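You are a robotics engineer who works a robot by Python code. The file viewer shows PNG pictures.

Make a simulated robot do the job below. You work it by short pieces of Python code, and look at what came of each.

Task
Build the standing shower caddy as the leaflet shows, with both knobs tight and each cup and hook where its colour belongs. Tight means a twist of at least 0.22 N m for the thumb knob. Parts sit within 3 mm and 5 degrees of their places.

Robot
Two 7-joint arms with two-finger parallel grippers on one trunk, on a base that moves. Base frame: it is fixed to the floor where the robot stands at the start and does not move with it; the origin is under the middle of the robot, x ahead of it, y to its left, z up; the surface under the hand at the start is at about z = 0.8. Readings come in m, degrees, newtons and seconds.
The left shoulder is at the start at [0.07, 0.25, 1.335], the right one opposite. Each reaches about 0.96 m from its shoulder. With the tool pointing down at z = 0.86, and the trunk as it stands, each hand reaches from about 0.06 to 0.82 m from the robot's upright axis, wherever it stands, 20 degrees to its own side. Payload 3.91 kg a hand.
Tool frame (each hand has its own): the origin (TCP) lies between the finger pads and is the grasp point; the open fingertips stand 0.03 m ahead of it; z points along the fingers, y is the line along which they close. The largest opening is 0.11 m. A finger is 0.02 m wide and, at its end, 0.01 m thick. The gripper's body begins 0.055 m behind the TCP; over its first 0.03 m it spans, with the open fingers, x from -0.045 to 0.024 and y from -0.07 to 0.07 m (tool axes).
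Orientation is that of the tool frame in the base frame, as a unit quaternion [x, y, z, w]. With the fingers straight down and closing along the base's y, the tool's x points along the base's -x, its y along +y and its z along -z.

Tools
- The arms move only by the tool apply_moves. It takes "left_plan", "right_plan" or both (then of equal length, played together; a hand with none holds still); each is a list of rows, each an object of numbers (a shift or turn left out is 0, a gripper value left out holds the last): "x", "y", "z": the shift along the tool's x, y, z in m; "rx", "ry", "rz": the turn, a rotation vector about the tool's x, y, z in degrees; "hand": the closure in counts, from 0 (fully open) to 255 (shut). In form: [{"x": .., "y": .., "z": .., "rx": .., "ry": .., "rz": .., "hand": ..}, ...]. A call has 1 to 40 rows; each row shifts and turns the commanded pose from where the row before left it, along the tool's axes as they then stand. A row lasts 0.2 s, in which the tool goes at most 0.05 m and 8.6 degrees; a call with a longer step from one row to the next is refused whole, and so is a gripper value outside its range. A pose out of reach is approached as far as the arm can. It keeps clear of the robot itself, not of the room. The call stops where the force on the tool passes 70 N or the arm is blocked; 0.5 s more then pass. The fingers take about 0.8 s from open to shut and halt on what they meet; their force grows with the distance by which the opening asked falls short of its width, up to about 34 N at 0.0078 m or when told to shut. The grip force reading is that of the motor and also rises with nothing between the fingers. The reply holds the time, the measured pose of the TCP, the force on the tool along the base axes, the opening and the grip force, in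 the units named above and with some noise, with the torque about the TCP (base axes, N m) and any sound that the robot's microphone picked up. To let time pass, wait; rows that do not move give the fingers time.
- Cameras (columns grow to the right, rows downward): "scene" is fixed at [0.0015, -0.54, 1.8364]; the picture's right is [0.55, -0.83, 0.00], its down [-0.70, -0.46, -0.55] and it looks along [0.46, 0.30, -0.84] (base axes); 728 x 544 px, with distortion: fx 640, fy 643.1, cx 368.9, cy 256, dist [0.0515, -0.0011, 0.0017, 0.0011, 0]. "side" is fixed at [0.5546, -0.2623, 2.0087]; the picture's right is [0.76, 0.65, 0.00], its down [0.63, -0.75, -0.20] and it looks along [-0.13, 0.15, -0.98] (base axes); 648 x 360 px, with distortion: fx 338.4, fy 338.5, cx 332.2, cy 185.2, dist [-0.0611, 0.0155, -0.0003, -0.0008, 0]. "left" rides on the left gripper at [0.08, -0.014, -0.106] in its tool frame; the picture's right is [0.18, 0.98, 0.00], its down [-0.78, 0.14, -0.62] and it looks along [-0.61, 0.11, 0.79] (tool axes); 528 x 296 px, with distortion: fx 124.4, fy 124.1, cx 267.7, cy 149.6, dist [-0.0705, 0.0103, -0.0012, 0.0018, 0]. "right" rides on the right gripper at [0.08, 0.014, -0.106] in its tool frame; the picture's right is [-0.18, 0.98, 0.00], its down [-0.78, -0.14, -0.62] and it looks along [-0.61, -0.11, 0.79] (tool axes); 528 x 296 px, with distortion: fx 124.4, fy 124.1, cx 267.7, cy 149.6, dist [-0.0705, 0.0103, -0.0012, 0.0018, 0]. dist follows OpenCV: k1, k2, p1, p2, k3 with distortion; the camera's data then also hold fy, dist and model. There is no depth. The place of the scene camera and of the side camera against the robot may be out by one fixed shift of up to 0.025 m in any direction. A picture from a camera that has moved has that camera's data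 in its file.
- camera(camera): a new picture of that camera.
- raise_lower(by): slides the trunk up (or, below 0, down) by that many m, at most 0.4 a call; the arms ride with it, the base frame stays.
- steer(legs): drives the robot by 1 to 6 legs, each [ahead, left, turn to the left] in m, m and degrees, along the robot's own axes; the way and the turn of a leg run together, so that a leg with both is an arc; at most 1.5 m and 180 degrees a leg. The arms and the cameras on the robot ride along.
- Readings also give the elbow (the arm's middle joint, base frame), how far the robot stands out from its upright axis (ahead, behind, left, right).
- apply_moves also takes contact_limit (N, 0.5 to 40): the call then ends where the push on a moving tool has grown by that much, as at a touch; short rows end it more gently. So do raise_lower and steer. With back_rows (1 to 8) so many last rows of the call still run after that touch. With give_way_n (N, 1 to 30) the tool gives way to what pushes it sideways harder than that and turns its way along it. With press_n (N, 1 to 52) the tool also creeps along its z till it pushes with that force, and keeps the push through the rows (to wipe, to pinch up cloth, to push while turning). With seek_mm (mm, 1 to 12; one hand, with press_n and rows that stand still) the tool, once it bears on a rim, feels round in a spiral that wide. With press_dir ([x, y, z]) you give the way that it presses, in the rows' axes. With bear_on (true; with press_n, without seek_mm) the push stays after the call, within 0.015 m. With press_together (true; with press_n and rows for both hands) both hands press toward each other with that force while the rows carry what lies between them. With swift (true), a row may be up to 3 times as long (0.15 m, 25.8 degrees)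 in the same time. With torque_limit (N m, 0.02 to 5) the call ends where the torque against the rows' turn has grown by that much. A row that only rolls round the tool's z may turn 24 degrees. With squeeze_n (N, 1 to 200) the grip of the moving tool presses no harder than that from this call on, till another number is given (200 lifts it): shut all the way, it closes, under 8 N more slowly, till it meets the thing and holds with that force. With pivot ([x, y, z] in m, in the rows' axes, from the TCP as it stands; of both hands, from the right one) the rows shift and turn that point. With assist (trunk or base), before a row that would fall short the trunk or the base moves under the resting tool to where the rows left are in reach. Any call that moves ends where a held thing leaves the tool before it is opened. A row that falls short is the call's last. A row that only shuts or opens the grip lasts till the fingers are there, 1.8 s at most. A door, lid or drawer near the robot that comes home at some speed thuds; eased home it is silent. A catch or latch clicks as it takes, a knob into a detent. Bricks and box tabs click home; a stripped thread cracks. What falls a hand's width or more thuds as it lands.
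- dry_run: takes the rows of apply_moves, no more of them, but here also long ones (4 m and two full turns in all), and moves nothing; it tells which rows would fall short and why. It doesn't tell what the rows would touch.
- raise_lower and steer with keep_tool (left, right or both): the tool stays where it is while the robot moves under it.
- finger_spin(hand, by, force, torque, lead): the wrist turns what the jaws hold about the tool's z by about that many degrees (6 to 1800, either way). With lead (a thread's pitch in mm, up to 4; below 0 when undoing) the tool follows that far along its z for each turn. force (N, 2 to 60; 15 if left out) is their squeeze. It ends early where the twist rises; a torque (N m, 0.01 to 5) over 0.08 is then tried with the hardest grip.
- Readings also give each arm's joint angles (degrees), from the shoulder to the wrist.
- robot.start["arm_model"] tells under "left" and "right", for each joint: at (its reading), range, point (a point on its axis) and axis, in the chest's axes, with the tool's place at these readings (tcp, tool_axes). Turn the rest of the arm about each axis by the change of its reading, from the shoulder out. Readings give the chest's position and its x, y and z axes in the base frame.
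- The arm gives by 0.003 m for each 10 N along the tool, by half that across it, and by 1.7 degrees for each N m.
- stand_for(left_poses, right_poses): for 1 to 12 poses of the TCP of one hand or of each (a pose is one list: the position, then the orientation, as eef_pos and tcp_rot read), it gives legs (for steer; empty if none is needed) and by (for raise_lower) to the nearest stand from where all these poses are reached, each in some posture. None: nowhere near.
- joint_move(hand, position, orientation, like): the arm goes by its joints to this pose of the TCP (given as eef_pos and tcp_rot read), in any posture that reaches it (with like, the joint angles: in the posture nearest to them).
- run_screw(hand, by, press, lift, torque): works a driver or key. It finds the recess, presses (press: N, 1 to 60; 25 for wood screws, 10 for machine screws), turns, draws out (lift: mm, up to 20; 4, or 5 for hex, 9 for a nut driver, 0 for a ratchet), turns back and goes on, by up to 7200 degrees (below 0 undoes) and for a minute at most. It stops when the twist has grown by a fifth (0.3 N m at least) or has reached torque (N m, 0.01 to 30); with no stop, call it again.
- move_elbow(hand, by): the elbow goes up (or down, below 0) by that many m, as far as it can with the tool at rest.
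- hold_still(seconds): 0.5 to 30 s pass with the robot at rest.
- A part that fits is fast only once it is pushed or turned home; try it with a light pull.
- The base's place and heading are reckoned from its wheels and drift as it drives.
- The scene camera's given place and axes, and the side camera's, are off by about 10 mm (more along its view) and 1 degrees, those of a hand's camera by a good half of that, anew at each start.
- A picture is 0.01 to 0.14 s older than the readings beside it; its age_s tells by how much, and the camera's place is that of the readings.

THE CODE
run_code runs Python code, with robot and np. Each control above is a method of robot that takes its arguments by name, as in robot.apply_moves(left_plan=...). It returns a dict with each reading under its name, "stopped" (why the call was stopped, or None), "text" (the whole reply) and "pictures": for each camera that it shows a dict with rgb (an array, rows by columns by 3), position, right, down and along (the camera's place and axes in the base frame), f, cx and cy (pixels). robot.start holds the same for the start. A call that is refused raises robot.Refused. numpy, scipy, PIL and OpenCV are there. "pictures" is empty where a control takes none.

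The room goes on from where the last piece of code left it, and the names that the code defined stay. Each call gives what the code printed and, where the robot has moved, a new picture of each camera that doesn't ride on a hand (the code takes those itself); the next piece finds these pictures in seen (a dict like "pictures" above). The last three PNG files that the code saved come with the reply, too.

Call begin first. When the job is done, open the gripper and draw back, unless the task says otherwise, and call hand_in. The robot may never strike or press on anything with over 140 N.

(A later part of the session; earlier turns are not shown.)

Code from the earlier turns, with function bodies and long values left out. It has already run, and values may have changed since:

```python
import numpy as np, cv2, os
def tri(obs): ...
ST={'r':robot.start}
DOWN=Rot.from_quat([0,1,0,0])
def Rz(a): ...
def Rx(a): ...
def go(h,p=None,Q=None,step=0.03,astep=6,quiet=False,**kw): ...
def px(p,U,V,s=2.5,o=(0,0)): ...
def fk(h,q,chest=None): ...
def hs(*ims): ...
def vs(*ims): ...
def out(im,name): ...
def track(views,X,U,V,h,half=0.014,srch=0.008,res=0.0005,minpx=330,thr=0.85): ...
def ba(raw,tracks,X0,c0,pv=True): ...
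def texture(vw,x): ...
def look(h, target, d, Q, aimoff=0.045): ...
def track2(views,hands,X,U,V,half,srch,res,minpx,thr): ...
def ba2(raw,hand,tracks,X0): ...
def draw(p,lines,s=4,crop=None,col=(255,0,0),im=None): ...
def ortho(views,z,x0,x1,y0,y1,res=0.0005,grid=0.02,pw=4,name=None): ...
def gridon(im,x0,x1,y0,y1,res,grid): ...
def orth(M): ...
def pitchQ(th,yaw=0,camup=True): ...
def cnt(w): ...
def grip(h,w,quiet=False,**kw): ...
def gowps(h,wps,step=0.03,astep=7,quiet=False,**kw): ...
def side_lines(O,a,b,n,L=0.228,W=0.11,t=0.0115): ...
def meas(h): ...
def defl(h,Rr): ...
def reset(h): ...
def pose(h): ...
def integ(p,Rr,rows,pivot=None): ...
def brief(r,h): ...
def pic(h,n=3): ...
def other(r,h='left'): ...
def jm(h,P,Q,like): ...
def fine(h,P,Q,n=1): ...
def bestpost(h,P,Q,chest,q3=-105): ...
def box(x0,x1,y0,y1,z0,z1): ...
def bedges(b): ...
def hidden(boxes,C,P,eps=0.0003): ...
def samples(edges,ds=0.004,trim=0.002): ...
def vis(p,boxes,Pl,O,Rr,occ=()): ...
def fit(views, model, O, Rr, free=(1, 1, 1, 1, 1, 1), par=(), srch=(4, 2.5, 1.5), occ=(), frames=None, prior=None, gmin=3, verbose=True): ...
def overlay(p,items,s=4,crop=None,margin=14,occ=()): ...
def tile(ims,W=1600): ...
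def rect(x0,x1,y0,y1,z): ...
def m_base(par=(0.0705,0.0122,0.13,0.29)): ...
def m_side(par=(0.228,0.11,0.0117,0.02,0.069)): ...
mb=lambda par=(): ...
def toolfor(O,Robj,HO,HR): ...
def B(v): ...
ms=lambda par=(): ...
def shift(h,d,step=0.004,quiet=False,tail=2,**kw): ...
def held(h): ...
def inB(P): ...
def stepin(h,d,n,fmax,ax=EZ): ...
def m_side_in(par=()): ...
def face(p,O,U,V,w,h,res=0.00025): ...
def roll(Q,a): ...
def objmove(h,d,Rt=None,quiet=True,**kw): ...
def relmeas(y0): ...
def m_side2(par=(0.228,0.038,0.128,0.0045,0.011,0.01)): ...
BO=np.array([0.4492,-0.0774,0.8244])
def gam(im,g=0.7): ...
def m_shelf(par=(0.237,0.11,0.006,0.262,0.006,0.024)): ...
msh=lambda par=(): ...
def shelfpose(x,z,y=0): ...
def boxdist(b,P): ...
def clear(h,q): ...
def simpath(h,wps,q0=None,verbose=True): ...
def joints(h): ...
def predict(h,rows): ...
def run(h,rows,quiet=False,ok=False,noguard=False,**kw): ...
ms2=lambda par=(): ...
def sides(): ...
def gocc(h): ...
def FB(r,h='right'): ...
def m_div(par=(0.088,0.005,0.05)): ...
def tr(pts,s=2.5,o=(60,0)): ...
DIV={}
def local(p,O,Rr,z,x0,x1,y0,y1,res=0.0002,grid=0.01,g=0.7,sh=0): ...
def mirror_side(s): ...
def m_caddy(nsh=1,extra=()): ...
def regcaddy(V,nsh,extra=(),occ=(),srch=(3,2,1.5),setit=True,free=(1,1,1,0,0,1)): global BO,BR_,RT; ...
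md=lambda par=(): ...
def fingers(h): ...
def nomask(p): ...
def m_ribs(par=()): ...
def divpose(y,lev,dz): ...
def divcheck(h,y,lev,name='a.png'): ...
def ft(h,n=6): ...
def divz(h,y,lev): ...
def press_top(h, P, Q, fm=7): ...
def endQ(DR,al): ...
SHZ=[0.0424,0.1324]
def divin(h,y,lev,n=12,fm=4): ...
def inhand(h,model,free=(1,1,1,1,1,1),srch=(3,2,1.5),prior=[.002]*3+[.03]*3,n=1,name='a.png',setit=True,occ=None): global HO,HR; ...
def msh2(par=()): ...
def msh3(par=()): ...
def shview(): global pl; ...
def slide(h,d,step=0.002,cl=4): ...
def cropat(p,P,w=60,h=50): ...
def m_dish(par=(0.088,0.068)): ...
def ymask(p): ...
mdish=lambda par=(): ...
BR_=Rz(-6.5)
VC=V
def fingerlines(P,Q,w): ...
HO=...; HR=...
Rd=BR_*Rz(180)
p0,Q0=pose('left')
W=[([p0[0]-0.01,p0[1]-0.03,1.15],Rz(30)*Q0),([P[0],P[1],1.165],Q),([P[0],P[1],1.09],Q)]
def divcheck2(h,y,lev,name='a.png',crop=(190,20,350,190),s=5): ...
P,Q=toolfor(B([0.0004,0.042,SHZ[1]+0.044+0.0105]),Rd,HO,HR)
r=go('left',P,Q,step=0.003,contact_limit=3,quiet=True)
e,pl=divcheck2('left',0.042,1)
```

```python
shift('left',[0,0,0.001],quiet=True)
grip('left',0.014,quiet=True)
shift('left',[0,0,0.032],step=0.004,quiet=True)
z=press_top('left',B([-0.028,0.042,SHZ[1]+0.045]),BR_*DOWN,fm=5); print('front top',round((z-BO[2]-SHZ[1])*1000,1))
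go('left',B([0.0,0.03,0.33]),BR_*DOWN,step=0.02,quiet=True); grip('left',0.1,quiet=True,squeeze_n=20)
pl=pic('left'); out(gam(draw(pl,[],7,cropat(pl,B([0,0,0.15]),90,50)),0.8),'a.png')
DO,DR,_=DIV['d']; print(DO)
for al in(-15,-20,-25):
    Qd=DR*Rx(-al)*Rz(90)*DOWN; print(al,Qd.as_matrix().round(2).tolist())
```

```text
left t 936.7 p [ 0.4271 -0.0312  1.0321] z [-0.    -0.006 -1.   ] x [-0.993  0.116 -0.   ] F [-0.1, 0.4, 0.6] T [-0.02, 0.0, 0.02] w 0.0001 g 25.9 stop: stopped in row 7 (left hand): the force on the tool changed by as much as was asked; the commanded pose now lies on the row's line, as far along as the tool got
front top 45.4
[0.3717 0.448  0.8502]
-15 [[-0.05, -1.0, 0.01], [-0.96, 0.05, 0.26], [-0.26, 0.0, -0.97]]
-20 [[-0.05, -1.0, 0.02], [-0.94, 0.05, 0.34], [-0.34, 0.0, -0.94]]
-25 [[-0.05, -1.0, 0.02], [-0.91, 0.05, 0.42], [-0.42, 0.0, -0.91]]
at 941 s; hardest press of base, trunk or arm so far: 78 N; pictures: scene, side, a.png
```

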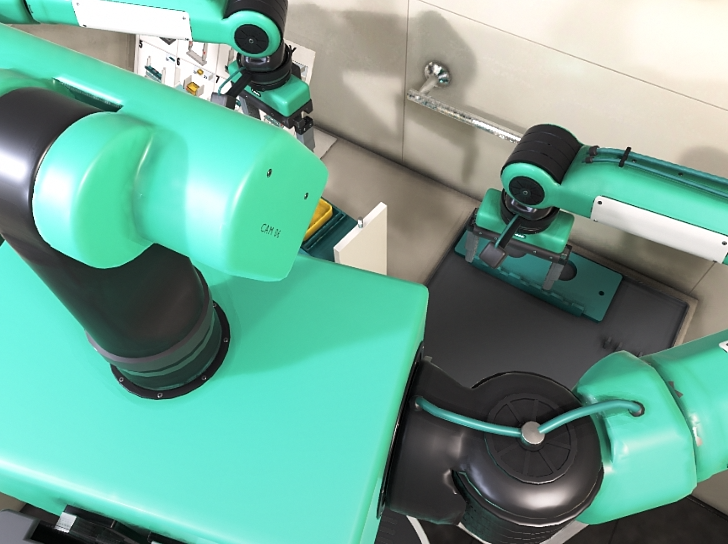

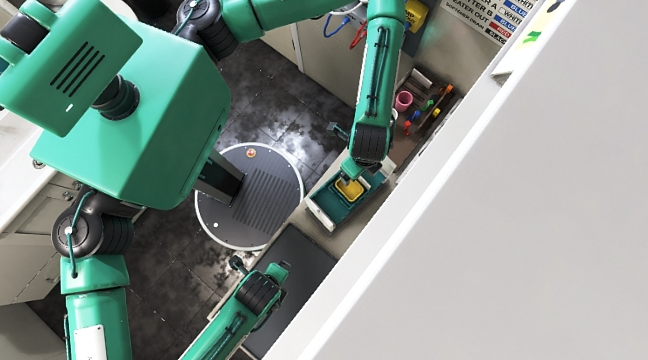

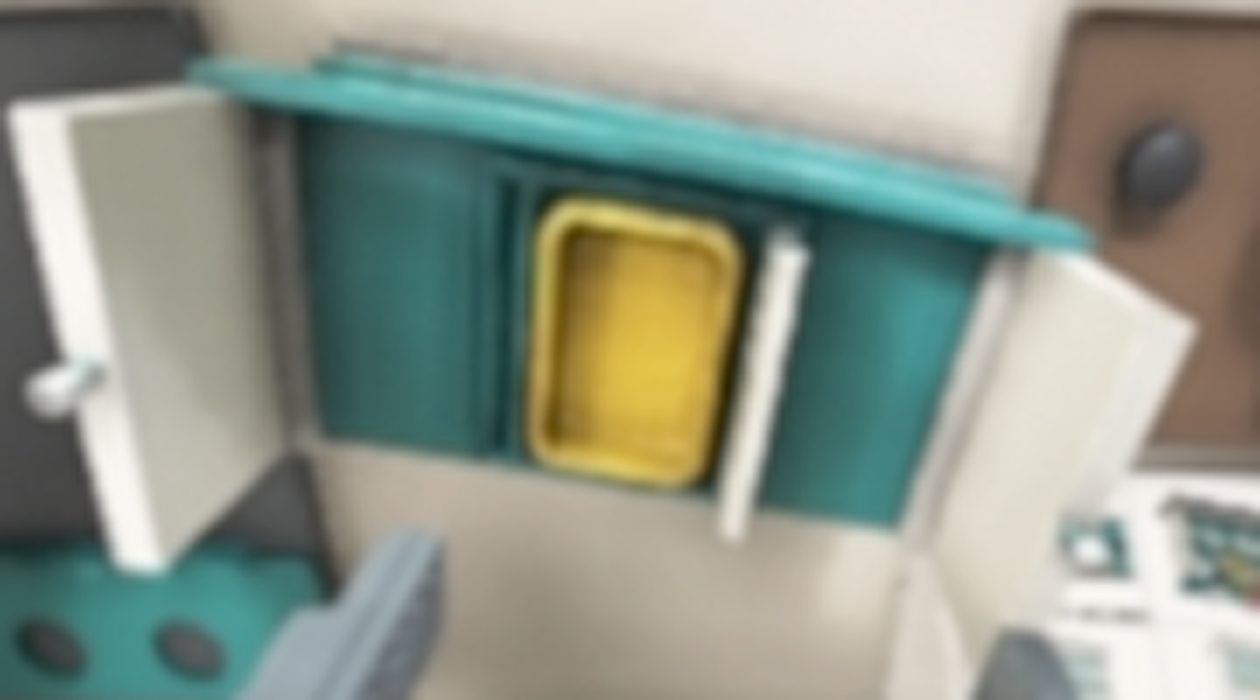

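```python
def panelclear(q):
    p,M,pts,_=fk('left',q); s=np.linspace(0,1,20)[:,None]
    C=np.r_[pts[3]+(pts[5]-pts[3])*s, pts[5]+(p-M[:,2]*0.11-pts[5])*s]; rad=np.r_[np.linspace(0.075,0.055,20),np.full(20,0.05)]
    return round((boxdist(box(-0.3,0.30,0.42,0.6,0.85,1.4),C)-rad).min(),3), round((0.49-C[:,1]-rad).min(),3)
for al in(15,20,25,30):
    Qd=DR*Rx(al)*Rz(90)*DOWN; Pd=DO+[0,0,-0.015]-Qd.apply([0,0,0.03])
    q=simpath('left',[([0.44,0.2,1.15],Rz(30)*DOWN),(Pd+[0,-0.05,0.12],Qd)],verbose=False); a=panelclear(q)
    q=simpath('left',[(Pd+[0,0,0.06],Qd)],q0=q,verbose=False); b=panelclear(q)
    q=simpath('left',[(Pd,Qd)],q0=q); print(al,a,b,panelclear(q),'cam',np.round(Pd+Qd.apply([0.105,-0.014,-0.106]),3))
out(tile([gam(draw(v,[],3),0.7) for v in VC]),'a.png')
```

```text
[  74.   61. -115.   69.   78.  -49.   89.] elbow [0.09 0.32 1.28] wrist [0.37 0.39 1.05] m 32 e 0.0 clear 0.274 None
15 (np.float64(0.014), np.float64(0.078)) (np.float64(-0.016), np.float64(0.028)) (np.float64(-0.014), np.float64(0.028)) cam [0.379 0.311 0.939]
[  75.   61. -116.   72.   69.  -49.   97.] elbow [0.09 0.32 1.28] wrist [0.37 0.37 1.04] m 31 e 0.0 clear 0.258 None
20 (np.float64(0.014), np.float64(0.084)) (np.float64(-0.002), np.float64(0.04)) (np.float64(0.0), np.float64(0.04)) cam [0.378 0.302 0.927]
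[  74.   61. -117.   75.   61.  -51.  105.] elbow [0.09 0.32 1.28] wrist [0.37 0.36 1.03] m 30 e 0.0 clear 0.243 None
25 (np.float64(0.015), np.float64(0.085)) (np.float64(0.012), np.float64(0.051)) (np.float64(0.014), np.float64(0.051)) cam [0.378 0.295 0.914]
[  74.   61. -118.   76.   53.  -53.  112.] elbow [0.09 0.32 1.27] wrist [0.37 0.34 1.03] m 29 e 0.0 clear 0.226 None
30 (np.float64(0.015), np.float64(0.085)) (np.float64(0.02), np.float64(0.062)) (np.float64(0.027), np.float64(0.062)) cam [0.378 0.289 0.901]
at 941 s; hardest press of base, trunk or arm so far: 78 N; pictures: a.png
```

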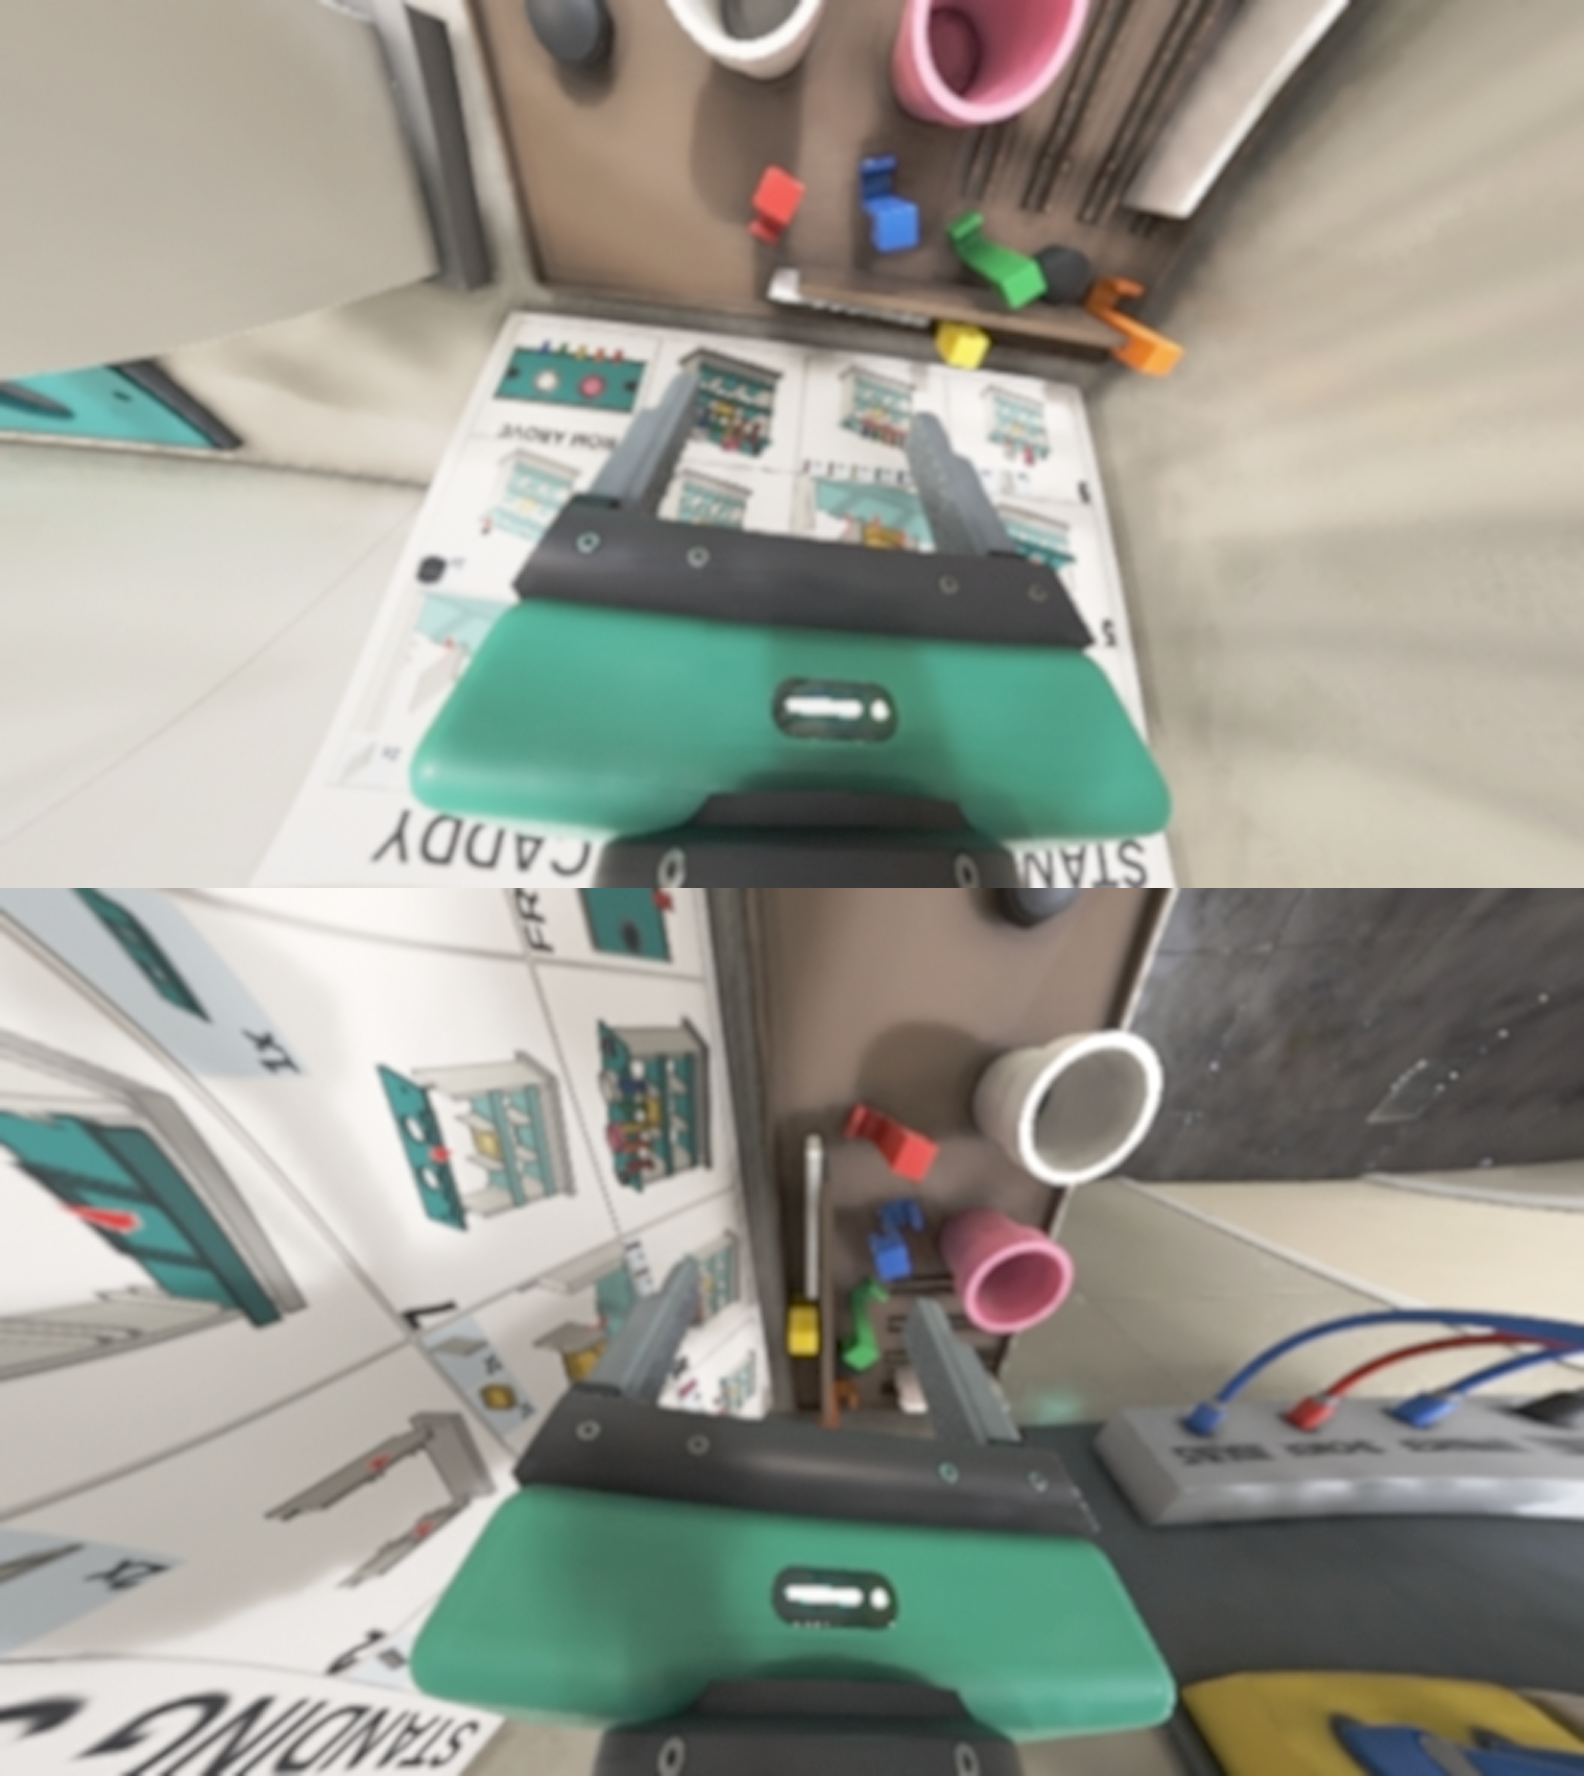

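```python
gowps('left',[([0.44,0.15,1.15],Rz(30)*DOWN),([0.44,0.26,1.03],Rz(60)*DOWN)],step=0.025,quiet=True); joints('left')
other(robot.move_elbow(hand='left',by=0.06)); print(panelclear(ST['r']['left_joint angles']))
```

```text
left [90.4, 63.1, -108.5, 94.4, 88.6, -71.9, 73.7] elbow [0.0896, 0.3225, 1.3401] clear (np.float64(0.17), None)
left t 947.0 p [0.4386 0.2594 1.0312] z [-0.001  0.002 -1.   ] x [-0.502 -0.865 -0.001] F [-0.4, 0.5, -0.3] T [-0.01, 0.02, 0.01] w 0.1001 g 0.0 stop: None
[0.0159, -0.3258, 17.3] [0.0186, -0.326, 1.3403] [0.641, 0.29, 0.662, 0.651]
left [109.7, 57.1, -136.3, 94.5, 99.4, -60.1, 72.8] elbow [0.116, 0.3109, 1.4035] clear (np.float64(0.168), None)
right [90.8, 58.0, -100.4, 132.8, 83.5, -82.6, 82.7] elbow [0.4752, -0.7916, 1.3394] clear (np.float64(0.208), np.float64(0.197))
(np.float64(0.034), np.float64(0.104))
at 947 s; hardest press of base, trunk or arm so far: 78 N; pictures: scene, side
```

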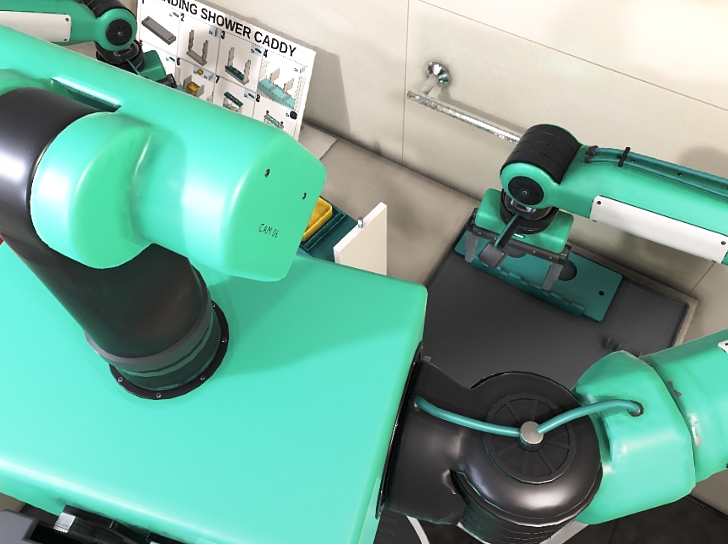

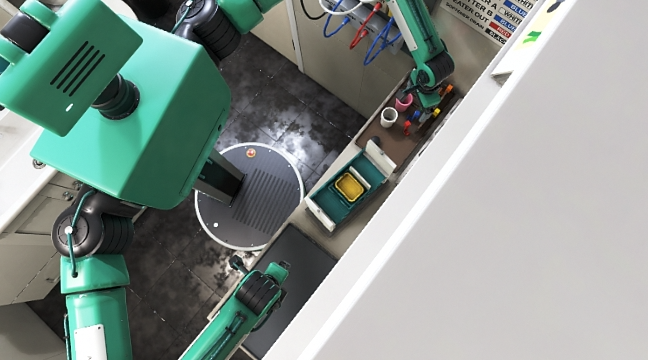

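```python
for al in(15,20):
    Qd=DR*Rx(al)*Rz(90)*DOWN; Pd=DO+[0,0,-0.015]-Qd.apply([0,0,0.03])
    q=simpath('left',[(Pd+[0.02,-0.08,0.12],Qd)]); a=panelclear(q)
    q=simpath('left',[(Pd+[0,0,0.06],Qd)],q0=q); b=panelclear(q)
    q=simpath('left',[(Pd,Qd)],q0=q); print(al,a,b,panelclear(q))
go('left',[0.44,0.30,1.0],DR*Rx(25)*Rz(90)*DOWN,step=0.02,quiet=True); v1=pic('left'); joints('left')
go('left',[0.38,0.34,0.98],DR*Rx(25)*Rz(90)*DOWN,step=0.01,quiet=True,contact_limit=5); v2=pic('left'); joints('left'); print(panelclear(ST['r']['left_joint angles']))
out(vs(*[gam(draw(v,[],3),0.7) for v in (v1,v2)]),'a.png')
```

```text
[ 108.   61. -144.   91.   82.  -55.  104.] elbow [0.09 0.32 1.39] wrist [0.39 0.31 1.17] m 3 e 0.0 clear 0.173 None
[  98.   60. -143.   76.   88.  -46.   90.] elbow [0.1  0.32 1.35] wrist [0.37 0.39 1.11] m 3 e 0.0 clear 0.227 None
[  89.   56. -142.   70.   91.  -39.   90.] elbow [0.13 0.31 1.32] wrist [0.37 0.39 1.05] m 4 e 0.0 clear 0.272 None
15 (np.float64(0.026), np.float64(0.096)) (np.float64(-0.014), np.float64(0.028)) (np.float64(-0.01), np.float64(0.028))
[ 109.   60. -145.   94.   75.  -56.  111.] elbow [0.1  0.32 1.39] wrist [0.39 0.29 1.16] m 2 e 0.0 clear 0.172 None
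[  99.   59. -145.   79.   79.  -45.  100.] elbow [0.11 0.32 1.36] wrist [0.37 0.37 1.1 ] m 1 e 0.0 clear 0.208 None
[  90.   55. -144.   72.   81.  -39.  101.] elbow [0.14 0.31 1.32] wrist [0.37 0.37 1.04] m 2 e 0.0 clear 0.256 None
20 (np.float64(0.028), np.float64(0.098)) (np.float64(0.001), np.float64(0.04)) (np.float64(0.004), np.float64(0.04))
left [94.1, 58.3, -121.6, 96.9, 63.4, -71.8, 118.4] elbow [0.1206, 0.317, 1.3512] clear (np.float64(0.141), None)
left [90.2, 67.2, -120.0, 99.5, 58.3, -68.8, 114.9] elbow [0.0574, 0.3278, 1.3357] clear (np.float64(0.17), None)
(np.float64(0.017), np.float64(0.087))
at 953 s; hardest press of base, trunk or arm so far: 78 N; pictures: scene, side, a.png
```

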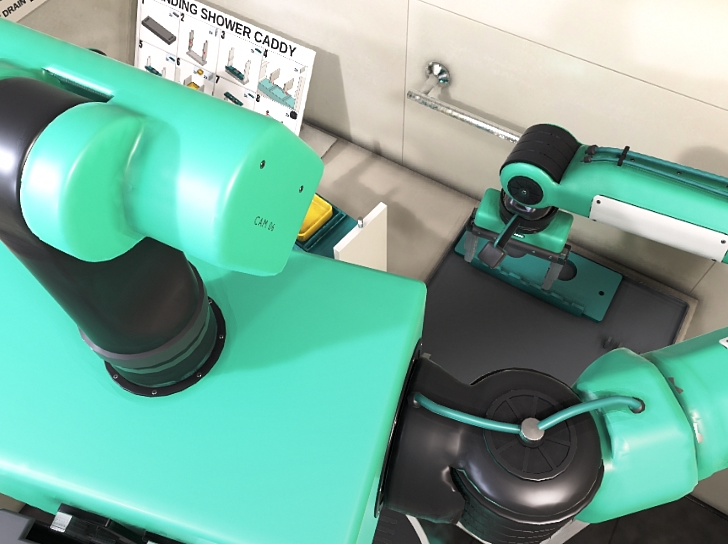

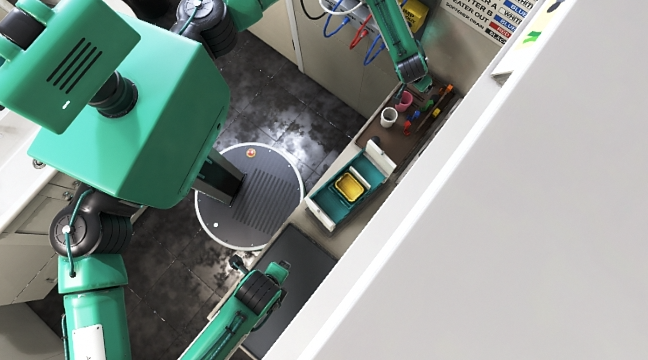

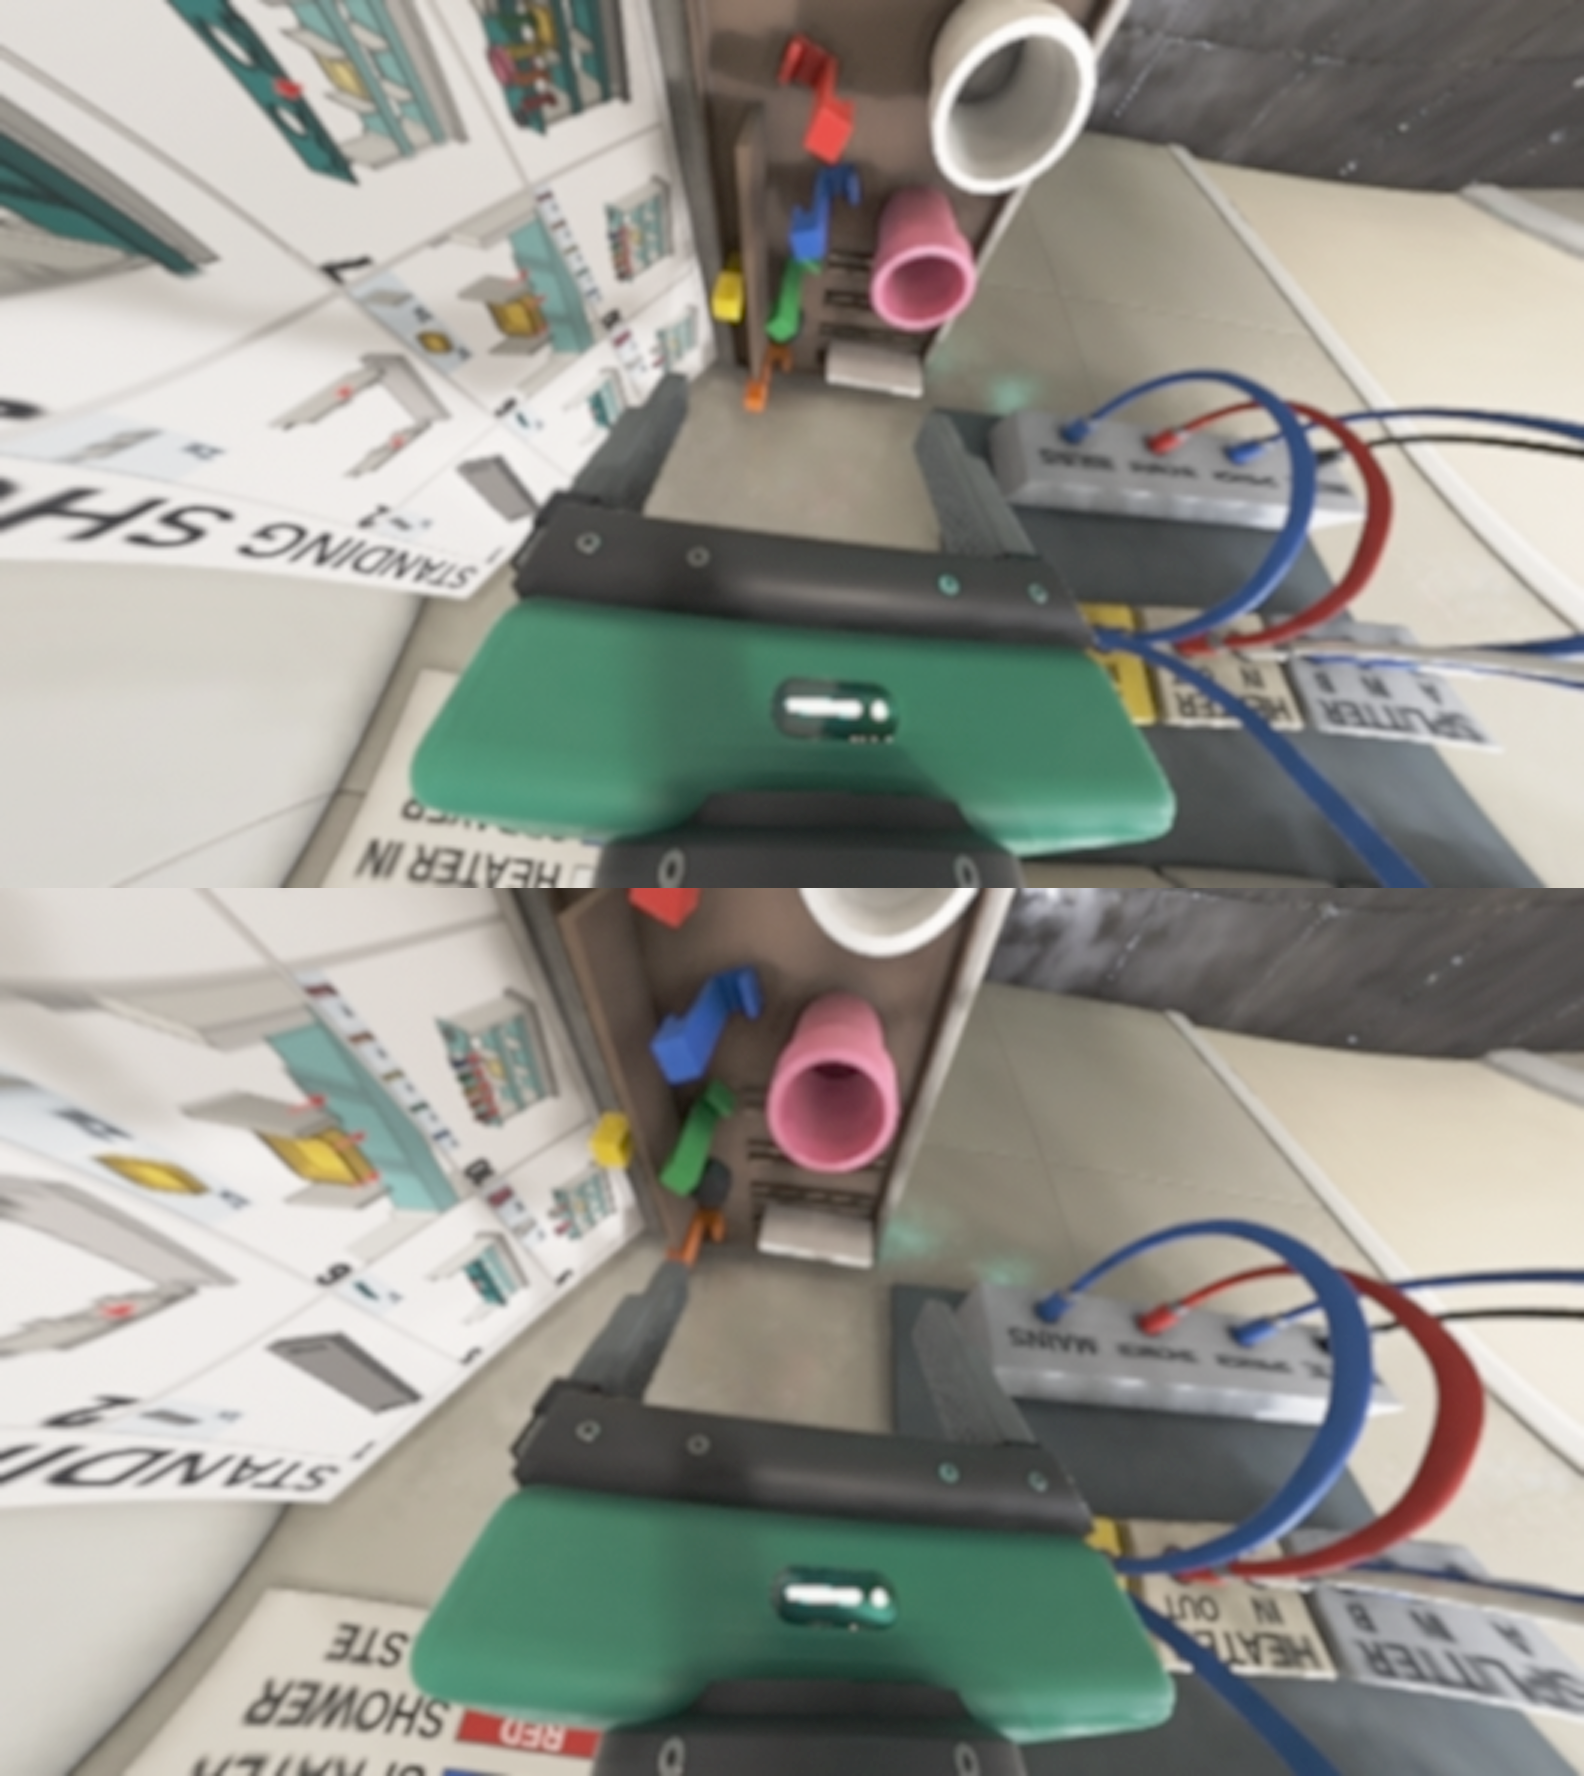

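```python
v3=VC[1]
def T(*o):
    X,e=tri([px(v,U,V_,3) for v,U,V_ in o]); return np.round(X,3),e
print('mains',T((v1,1073,432),(v2,1050,422),(v3,1203,532)))
print('manif front-low-end',T((v1,1022,412),(v2,985,400),(v3,1135,520)))
print('manif front-top-end',T((v1,1030,492),(v3,1160,600)))
print('manif back-low-end',T((v1,993,430),(v2,958,415),(v3,1097,557)))
print('yellow corner',T((v1,1130,607),(v2,1115,632)))
print('heater corner',T((v1,1167,722),(v2,1170,780)))
print('panel corner',T((v1,925,410),(v2,893,397)))
print('blue apex',T((v1,1305,490),(v2,1352,490)))
O1,R1,_=fit([nomask(v1),nomask(v2),VC[0]],md,DO,DR,free=(1,1,1,0,0,1),srch=(2,1.5))
print(R1.as_euler('xyz',degrees=True))
out(tile([gam(overlay(nomask(v),[(md(),O1,R1)],8),0.7) for v in (v1,v2,VC[0])]),'a.png')
out(vs(*[gam(draw(v,[],8,(270,110,460,240)),0.7) for v in (v2,)]),'b.png')
```

```text
mains (array([0.201, 0.422, 0.887]), [[0.5, 0.3], [-0.4, -0.7], [-0.0, 0.4]])
manif front-low-end (array([0.251, 0.419, 0.878]), [[0.0, 0.5], [0.1, -1.1], [0.1, 0.5]])
manif front-top-end (array([0.206, 0.487, 0.911]), [[-0.8, -2.4], [2.5, 2.8]])
manif back-low-end (array([0.24 , 0.479, 0.86 ]), [[-0.3, 0.3], [-0.1, 1.6], [-0.3, -2.0]])
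yellow corner (array([0.175, 0.438, 1.026]), [[0.3, 0.1], [-0.3, -0.2]])
heater corner (array([0.156, 0.445, 1.102]), [[1.7, 0.5], [-2.1, -0.8]])
panel corner (array([0.266, 0.576, 0.775]), [[0.2, -0.4], [-0.2, 0.5]])
blue apex (array([0.211, 0.297, 0.99 ]), [[0.0, 0.5], [-0.0, -0.8]])
fit n 239 rms 0.34 O [0.3723 0.4466 0.8518] dO [ 0.6 -1.4  1.5] dR [0.   0.   0.16] par [] sd [0.1 0.5 0.5 0.  0.  4.2]
[ 0.      0.     -2.6975]
at 953 s; hardest press of base, trunk or arm so far: 78 N; pictures: a.png, b.png
```

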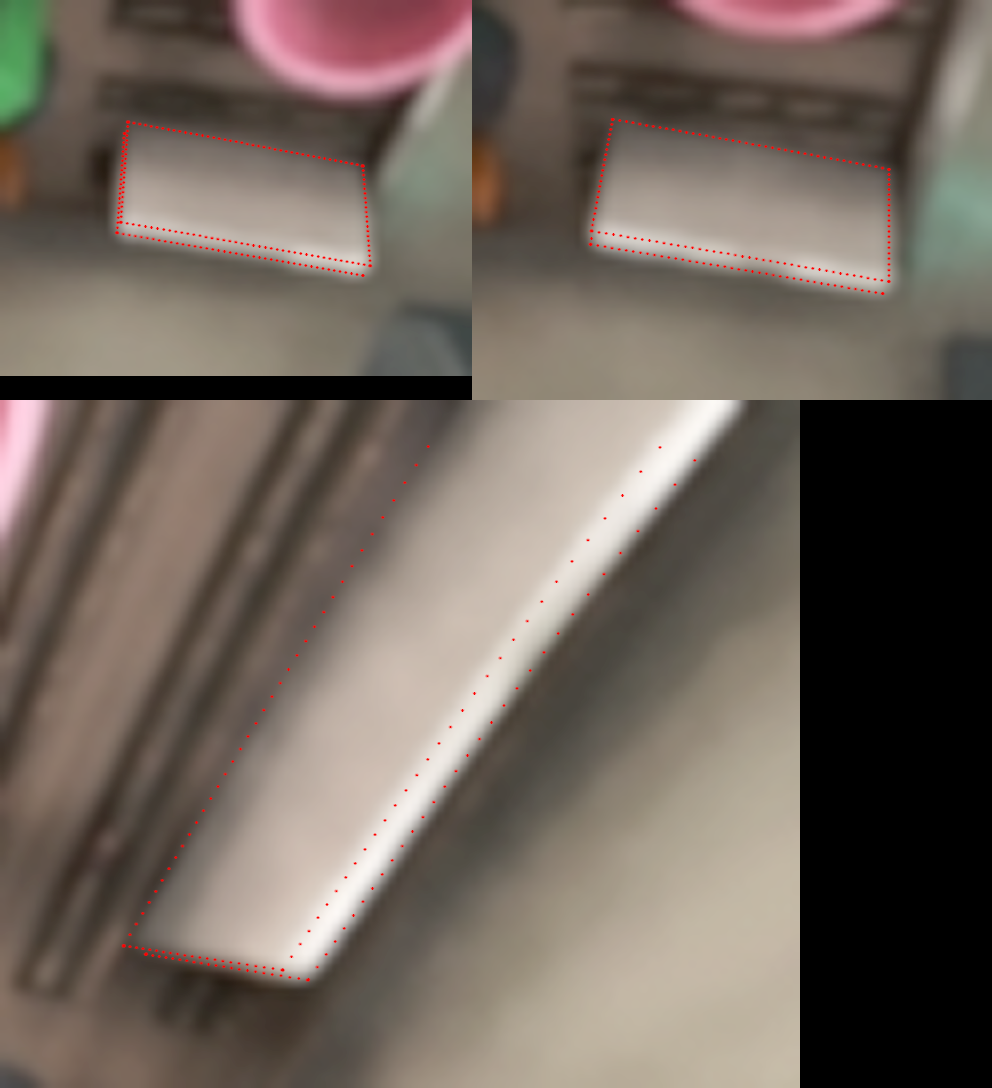

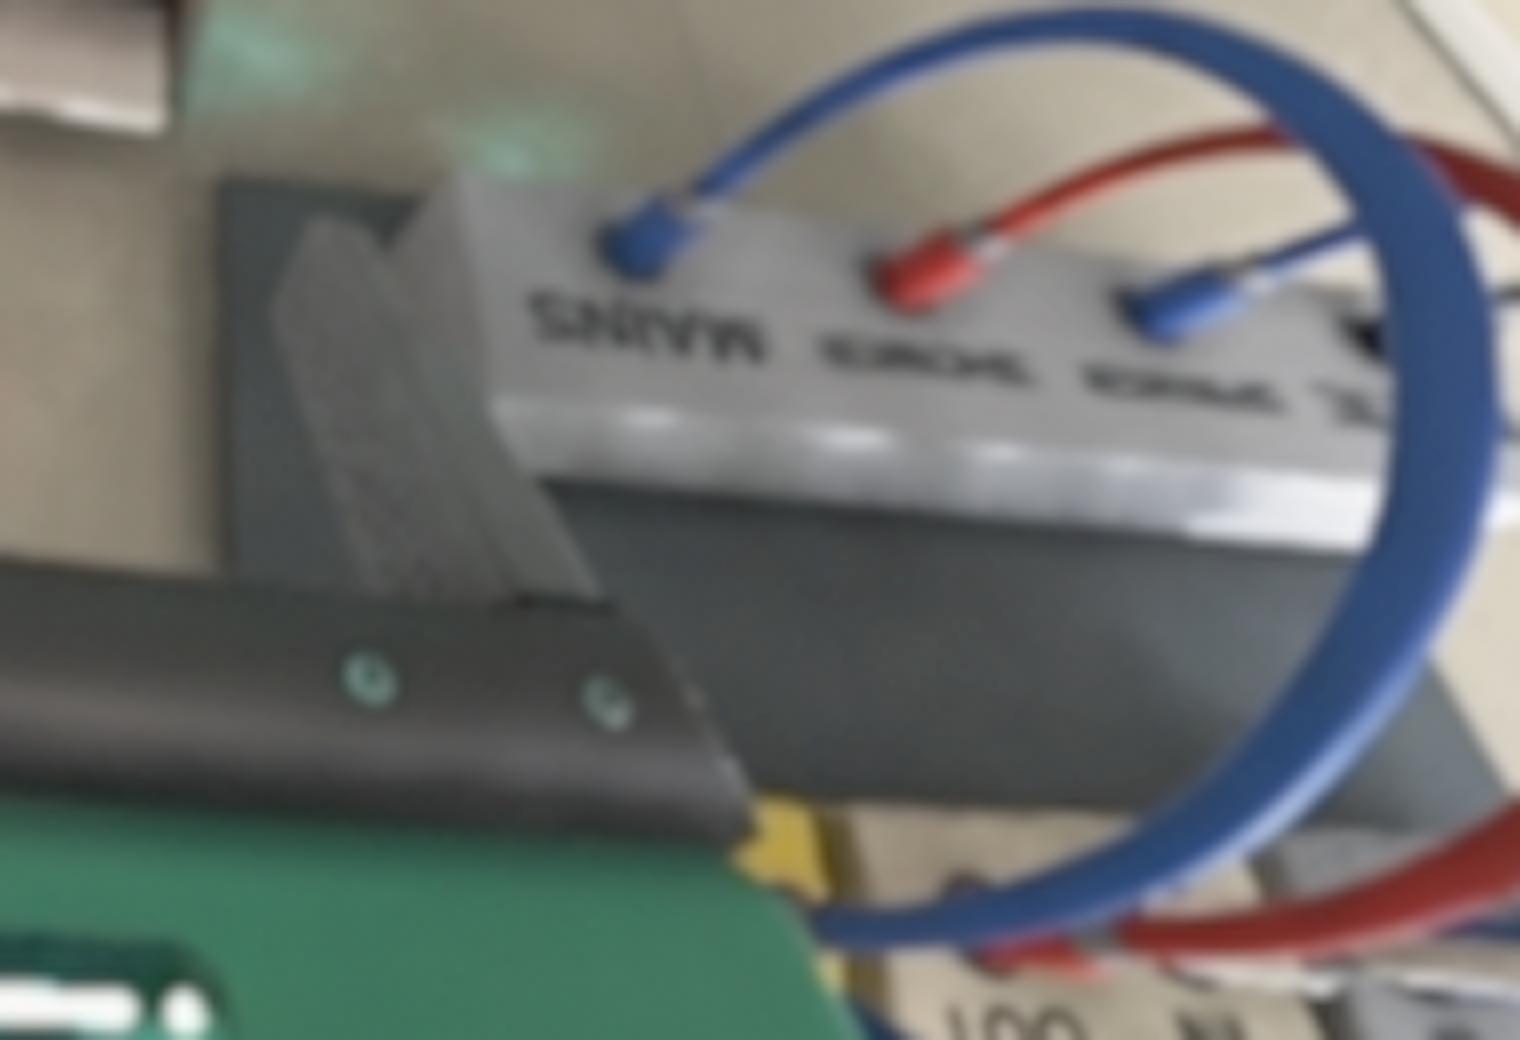

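```python
DO=np.array([0.3720,0.4473,0.851]); DR=Rz(-2.8)
Qd=DR*Rx(20)*Rz(90)*DOWN; Pd=DO+[0,0,-0.015]-Qd.apply([0,0,0.03]); print(Pd)
grip('left',0.098,quiet=True,squeeze_n=20)
go('left',Pd+[0.0,-0.04,0.075],Qd,step=0.008,contact_limit=4,quiet=True)
r=go('left',Pd+[0,0,0.035],Qd,step=0.004,contact_limit=4); joints('left')
v=pic('left')
O1,R1,_=fit([nomask(v)],md,DO,DR,free=(1,1,0,0,0,1),srch=(2,1.5),occ=fingers('left'))
print('TCP rel',np.round(R1.inv().apply(pose('left')[0]-O1)*1000,1),'want',np.round(DR.inv().apply(Pd-DO)*1000,1))
out(gam(overlay(nomask(v),[(md(),O1,R1)],6,crop=(150,40,400,210),occ=fingers('left')),0.7),'a.png')
```

```text
[0.3715 0.4371 0.8642]
left t 960.7 p [0.372  0.4372 0.9009] z [ 0.012  0.341 -0.94 ] x [-0.044 -0.939 -0.341] F [0.0, -0.2, 0.2] T [0.02, -0.02, -0.01] w 0.0978 g 0.0 stop: None
left [83.1, 64.3, -121.8, 77.8, 70.4, -52.2, 97.8] elbow [0.0767, 0.3276, 1.3088] clear (np.float64(0.26), None)
fit n 75 rms 0.36 O [0.371  0.4465 0.851 ] dO [-1.  -0.8  0. ] dR [0.   0.   0.33] par [] sd [0.1 0.1 0.  0.  0.  6. ]
TCP rel [ 1.5 -9.2 48.6] want [  0.  -10.3  13.2]
at 961 s; hardest press of base, trunk or arm so far: 78 N; pictures: scene, side, a.png
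```

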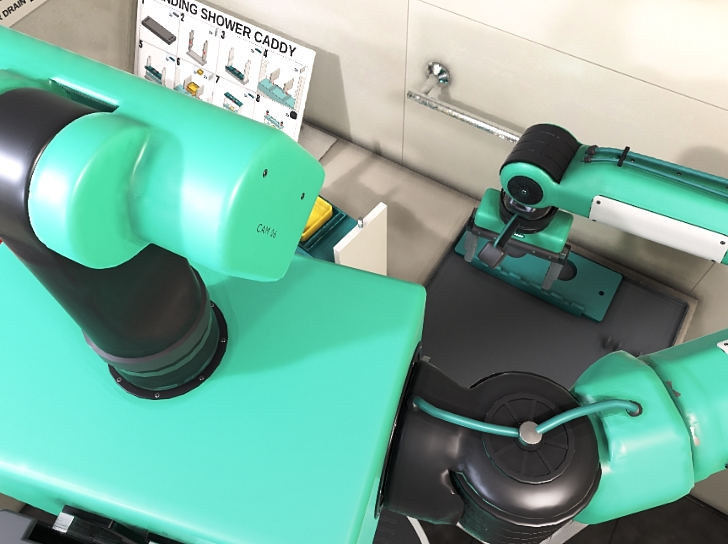

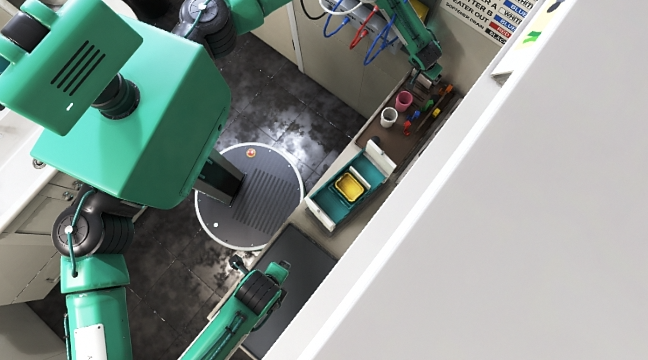

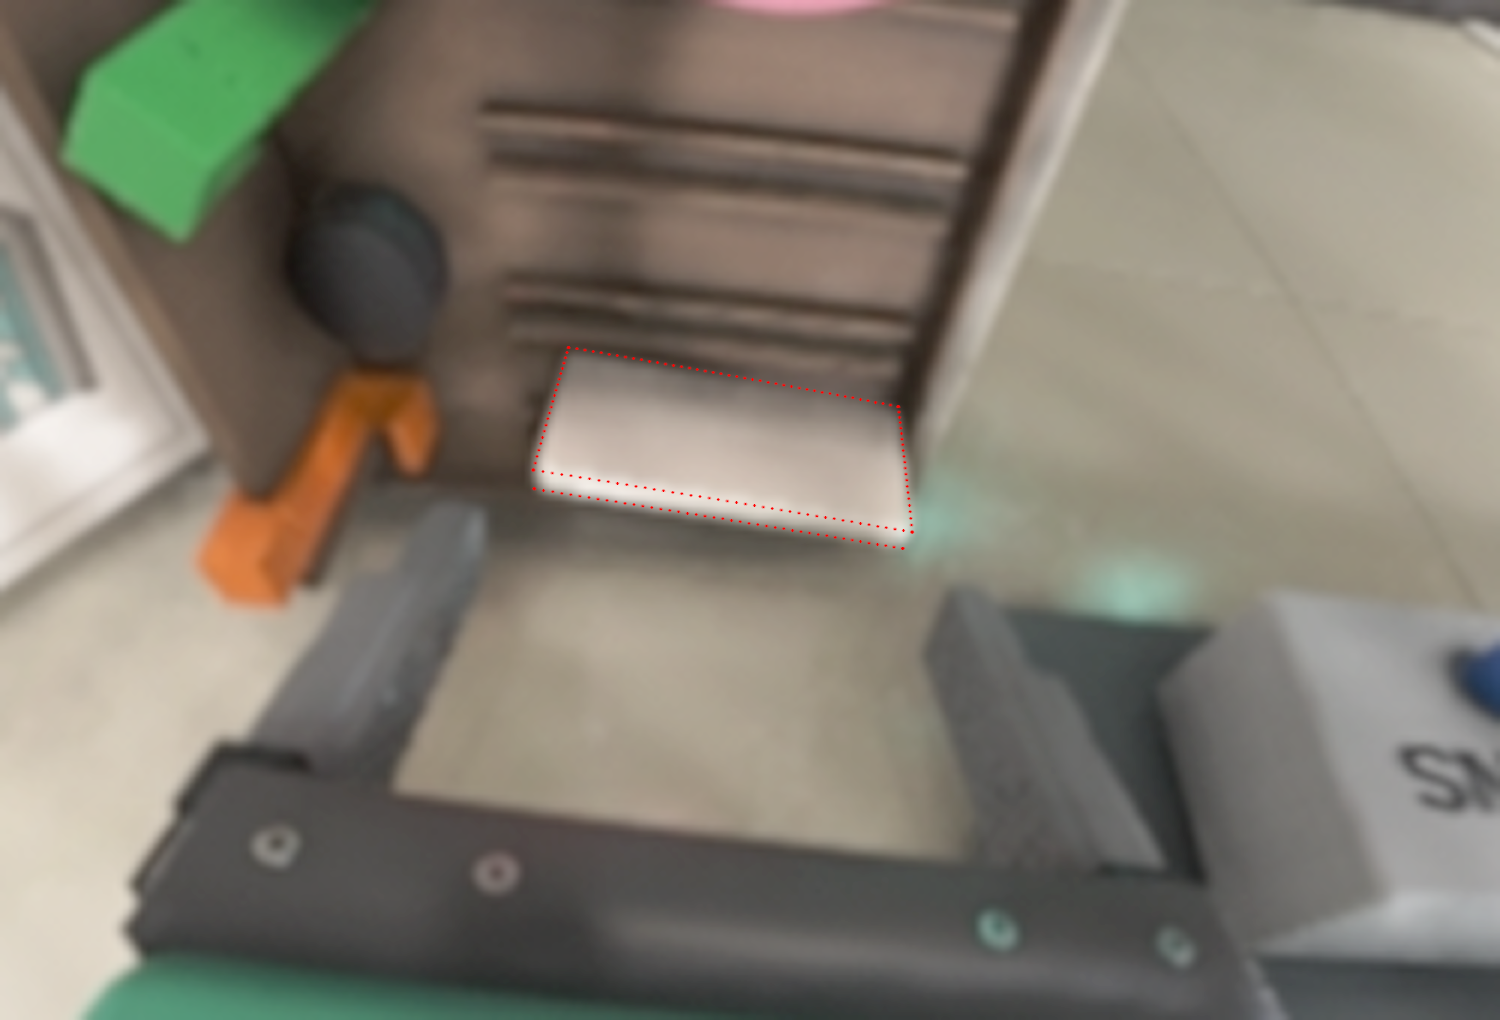

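```python
DO=np.array([0.3712,0.4468,0.851]); DR=Rz(-2.7)
Qd=DR*Rx(20)*Rz(90)*DOWN; Pd=DO+[0,0,-0.015]-Qd.apply([0,0,0.03])
r=go('left',Pd,Qd,step=0.003,contact_limit=3)
if not r['stopped']:
    r=grip('left',0.0,squeeze_n=20)
    p,Rr=pose('left'); HO=Rr.inv().apply(DO-p); HR=Rr.inv()*DR; print(HO)
    v1=pic('left')
    shift('left',[0,0,0.014],step=0.002,contact_limit=4)
    shift('left',[0,-0.01,0.04],step=0.005,contact_limit=4)
    shift('left',[0.03,-0.06,0.06],step=0.008,contact_limit=4)
    pl=inhand('left',md,free=(1,1,1,1,0,1),srch=(2,1.5),prior=[.001,.0007,.0007,.02,.01,.01],name='b.png')
    out(hs(gam(draw(v1,[],5,(180,60,350,200)),0.7),gam(draw(pl,[],5,(180,60,350,200)),0.7)),'a.png')
```

```text
left t 963.9 p [0.3695 0.4364 0.8646] z [ 0.019  0.342 -0.939] x [-0.041 -0.939 -0.343] F [-0.1, 0.4, -0.3] T [-0.03, 0.01, -0.01] w 0.0978 g 0.0 stop: None
left t 964.8 p [0.3698 0.4362 0.8644] z [ 0.018  0.341 -0.94 ] x [-0.044 -0.939 -0.341] F [0.2, 0.5, 0.6] T [0.0, 0.0, 0.0] w 0.087 g 19.1 stop: None
[-0.0054 -0.0001  0.0158]
left t 966.7 p [0.371  0.4351 0.8781] z [ 0.018  0.341 -0.94 ] x [-0.043 -0.939 -0.341] F [-0.5, -0.2, -0.4] T [-0.01, 0.02, -0.02] w 0.087 g 18.7 stop: None
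left t 969.1 p [0.371  0.4269 0.9173] z [ 0.015  0.341 -0.94 ] x [-0.045 -0.939 -0.341] F [-0.4, 0.2, -0.2] T [0.06, -0.02, 0.03] w 0.087 g 18.8 stop: None
left t 973.4 p [0.3992 0.365  0.9799] z [ 0.015  0.341 -0.94 ] x [-0.045 -0.939 -0.341] F [-0.1, 0.3, 0.4] T [0.0, -0.01, 0.02] w 0.087 g 19.0 stop: None
fit n 68 rms 0.27 O [0.4003 0.3759 0.9657] dO [-0.5 -0.2  0.1] dR [3.82 0.   0.7 ] par [] sd [0.2 0.5 0.3 5.9 0.  4.2]
HO [-0.0052  0.0004  0.0156] obj euler [ 3.87  0.17 -2.04]
at 973 s; hardest press of base, trunk or arm so far: 78 N; pictures: scene, side, b.png, a.png
```

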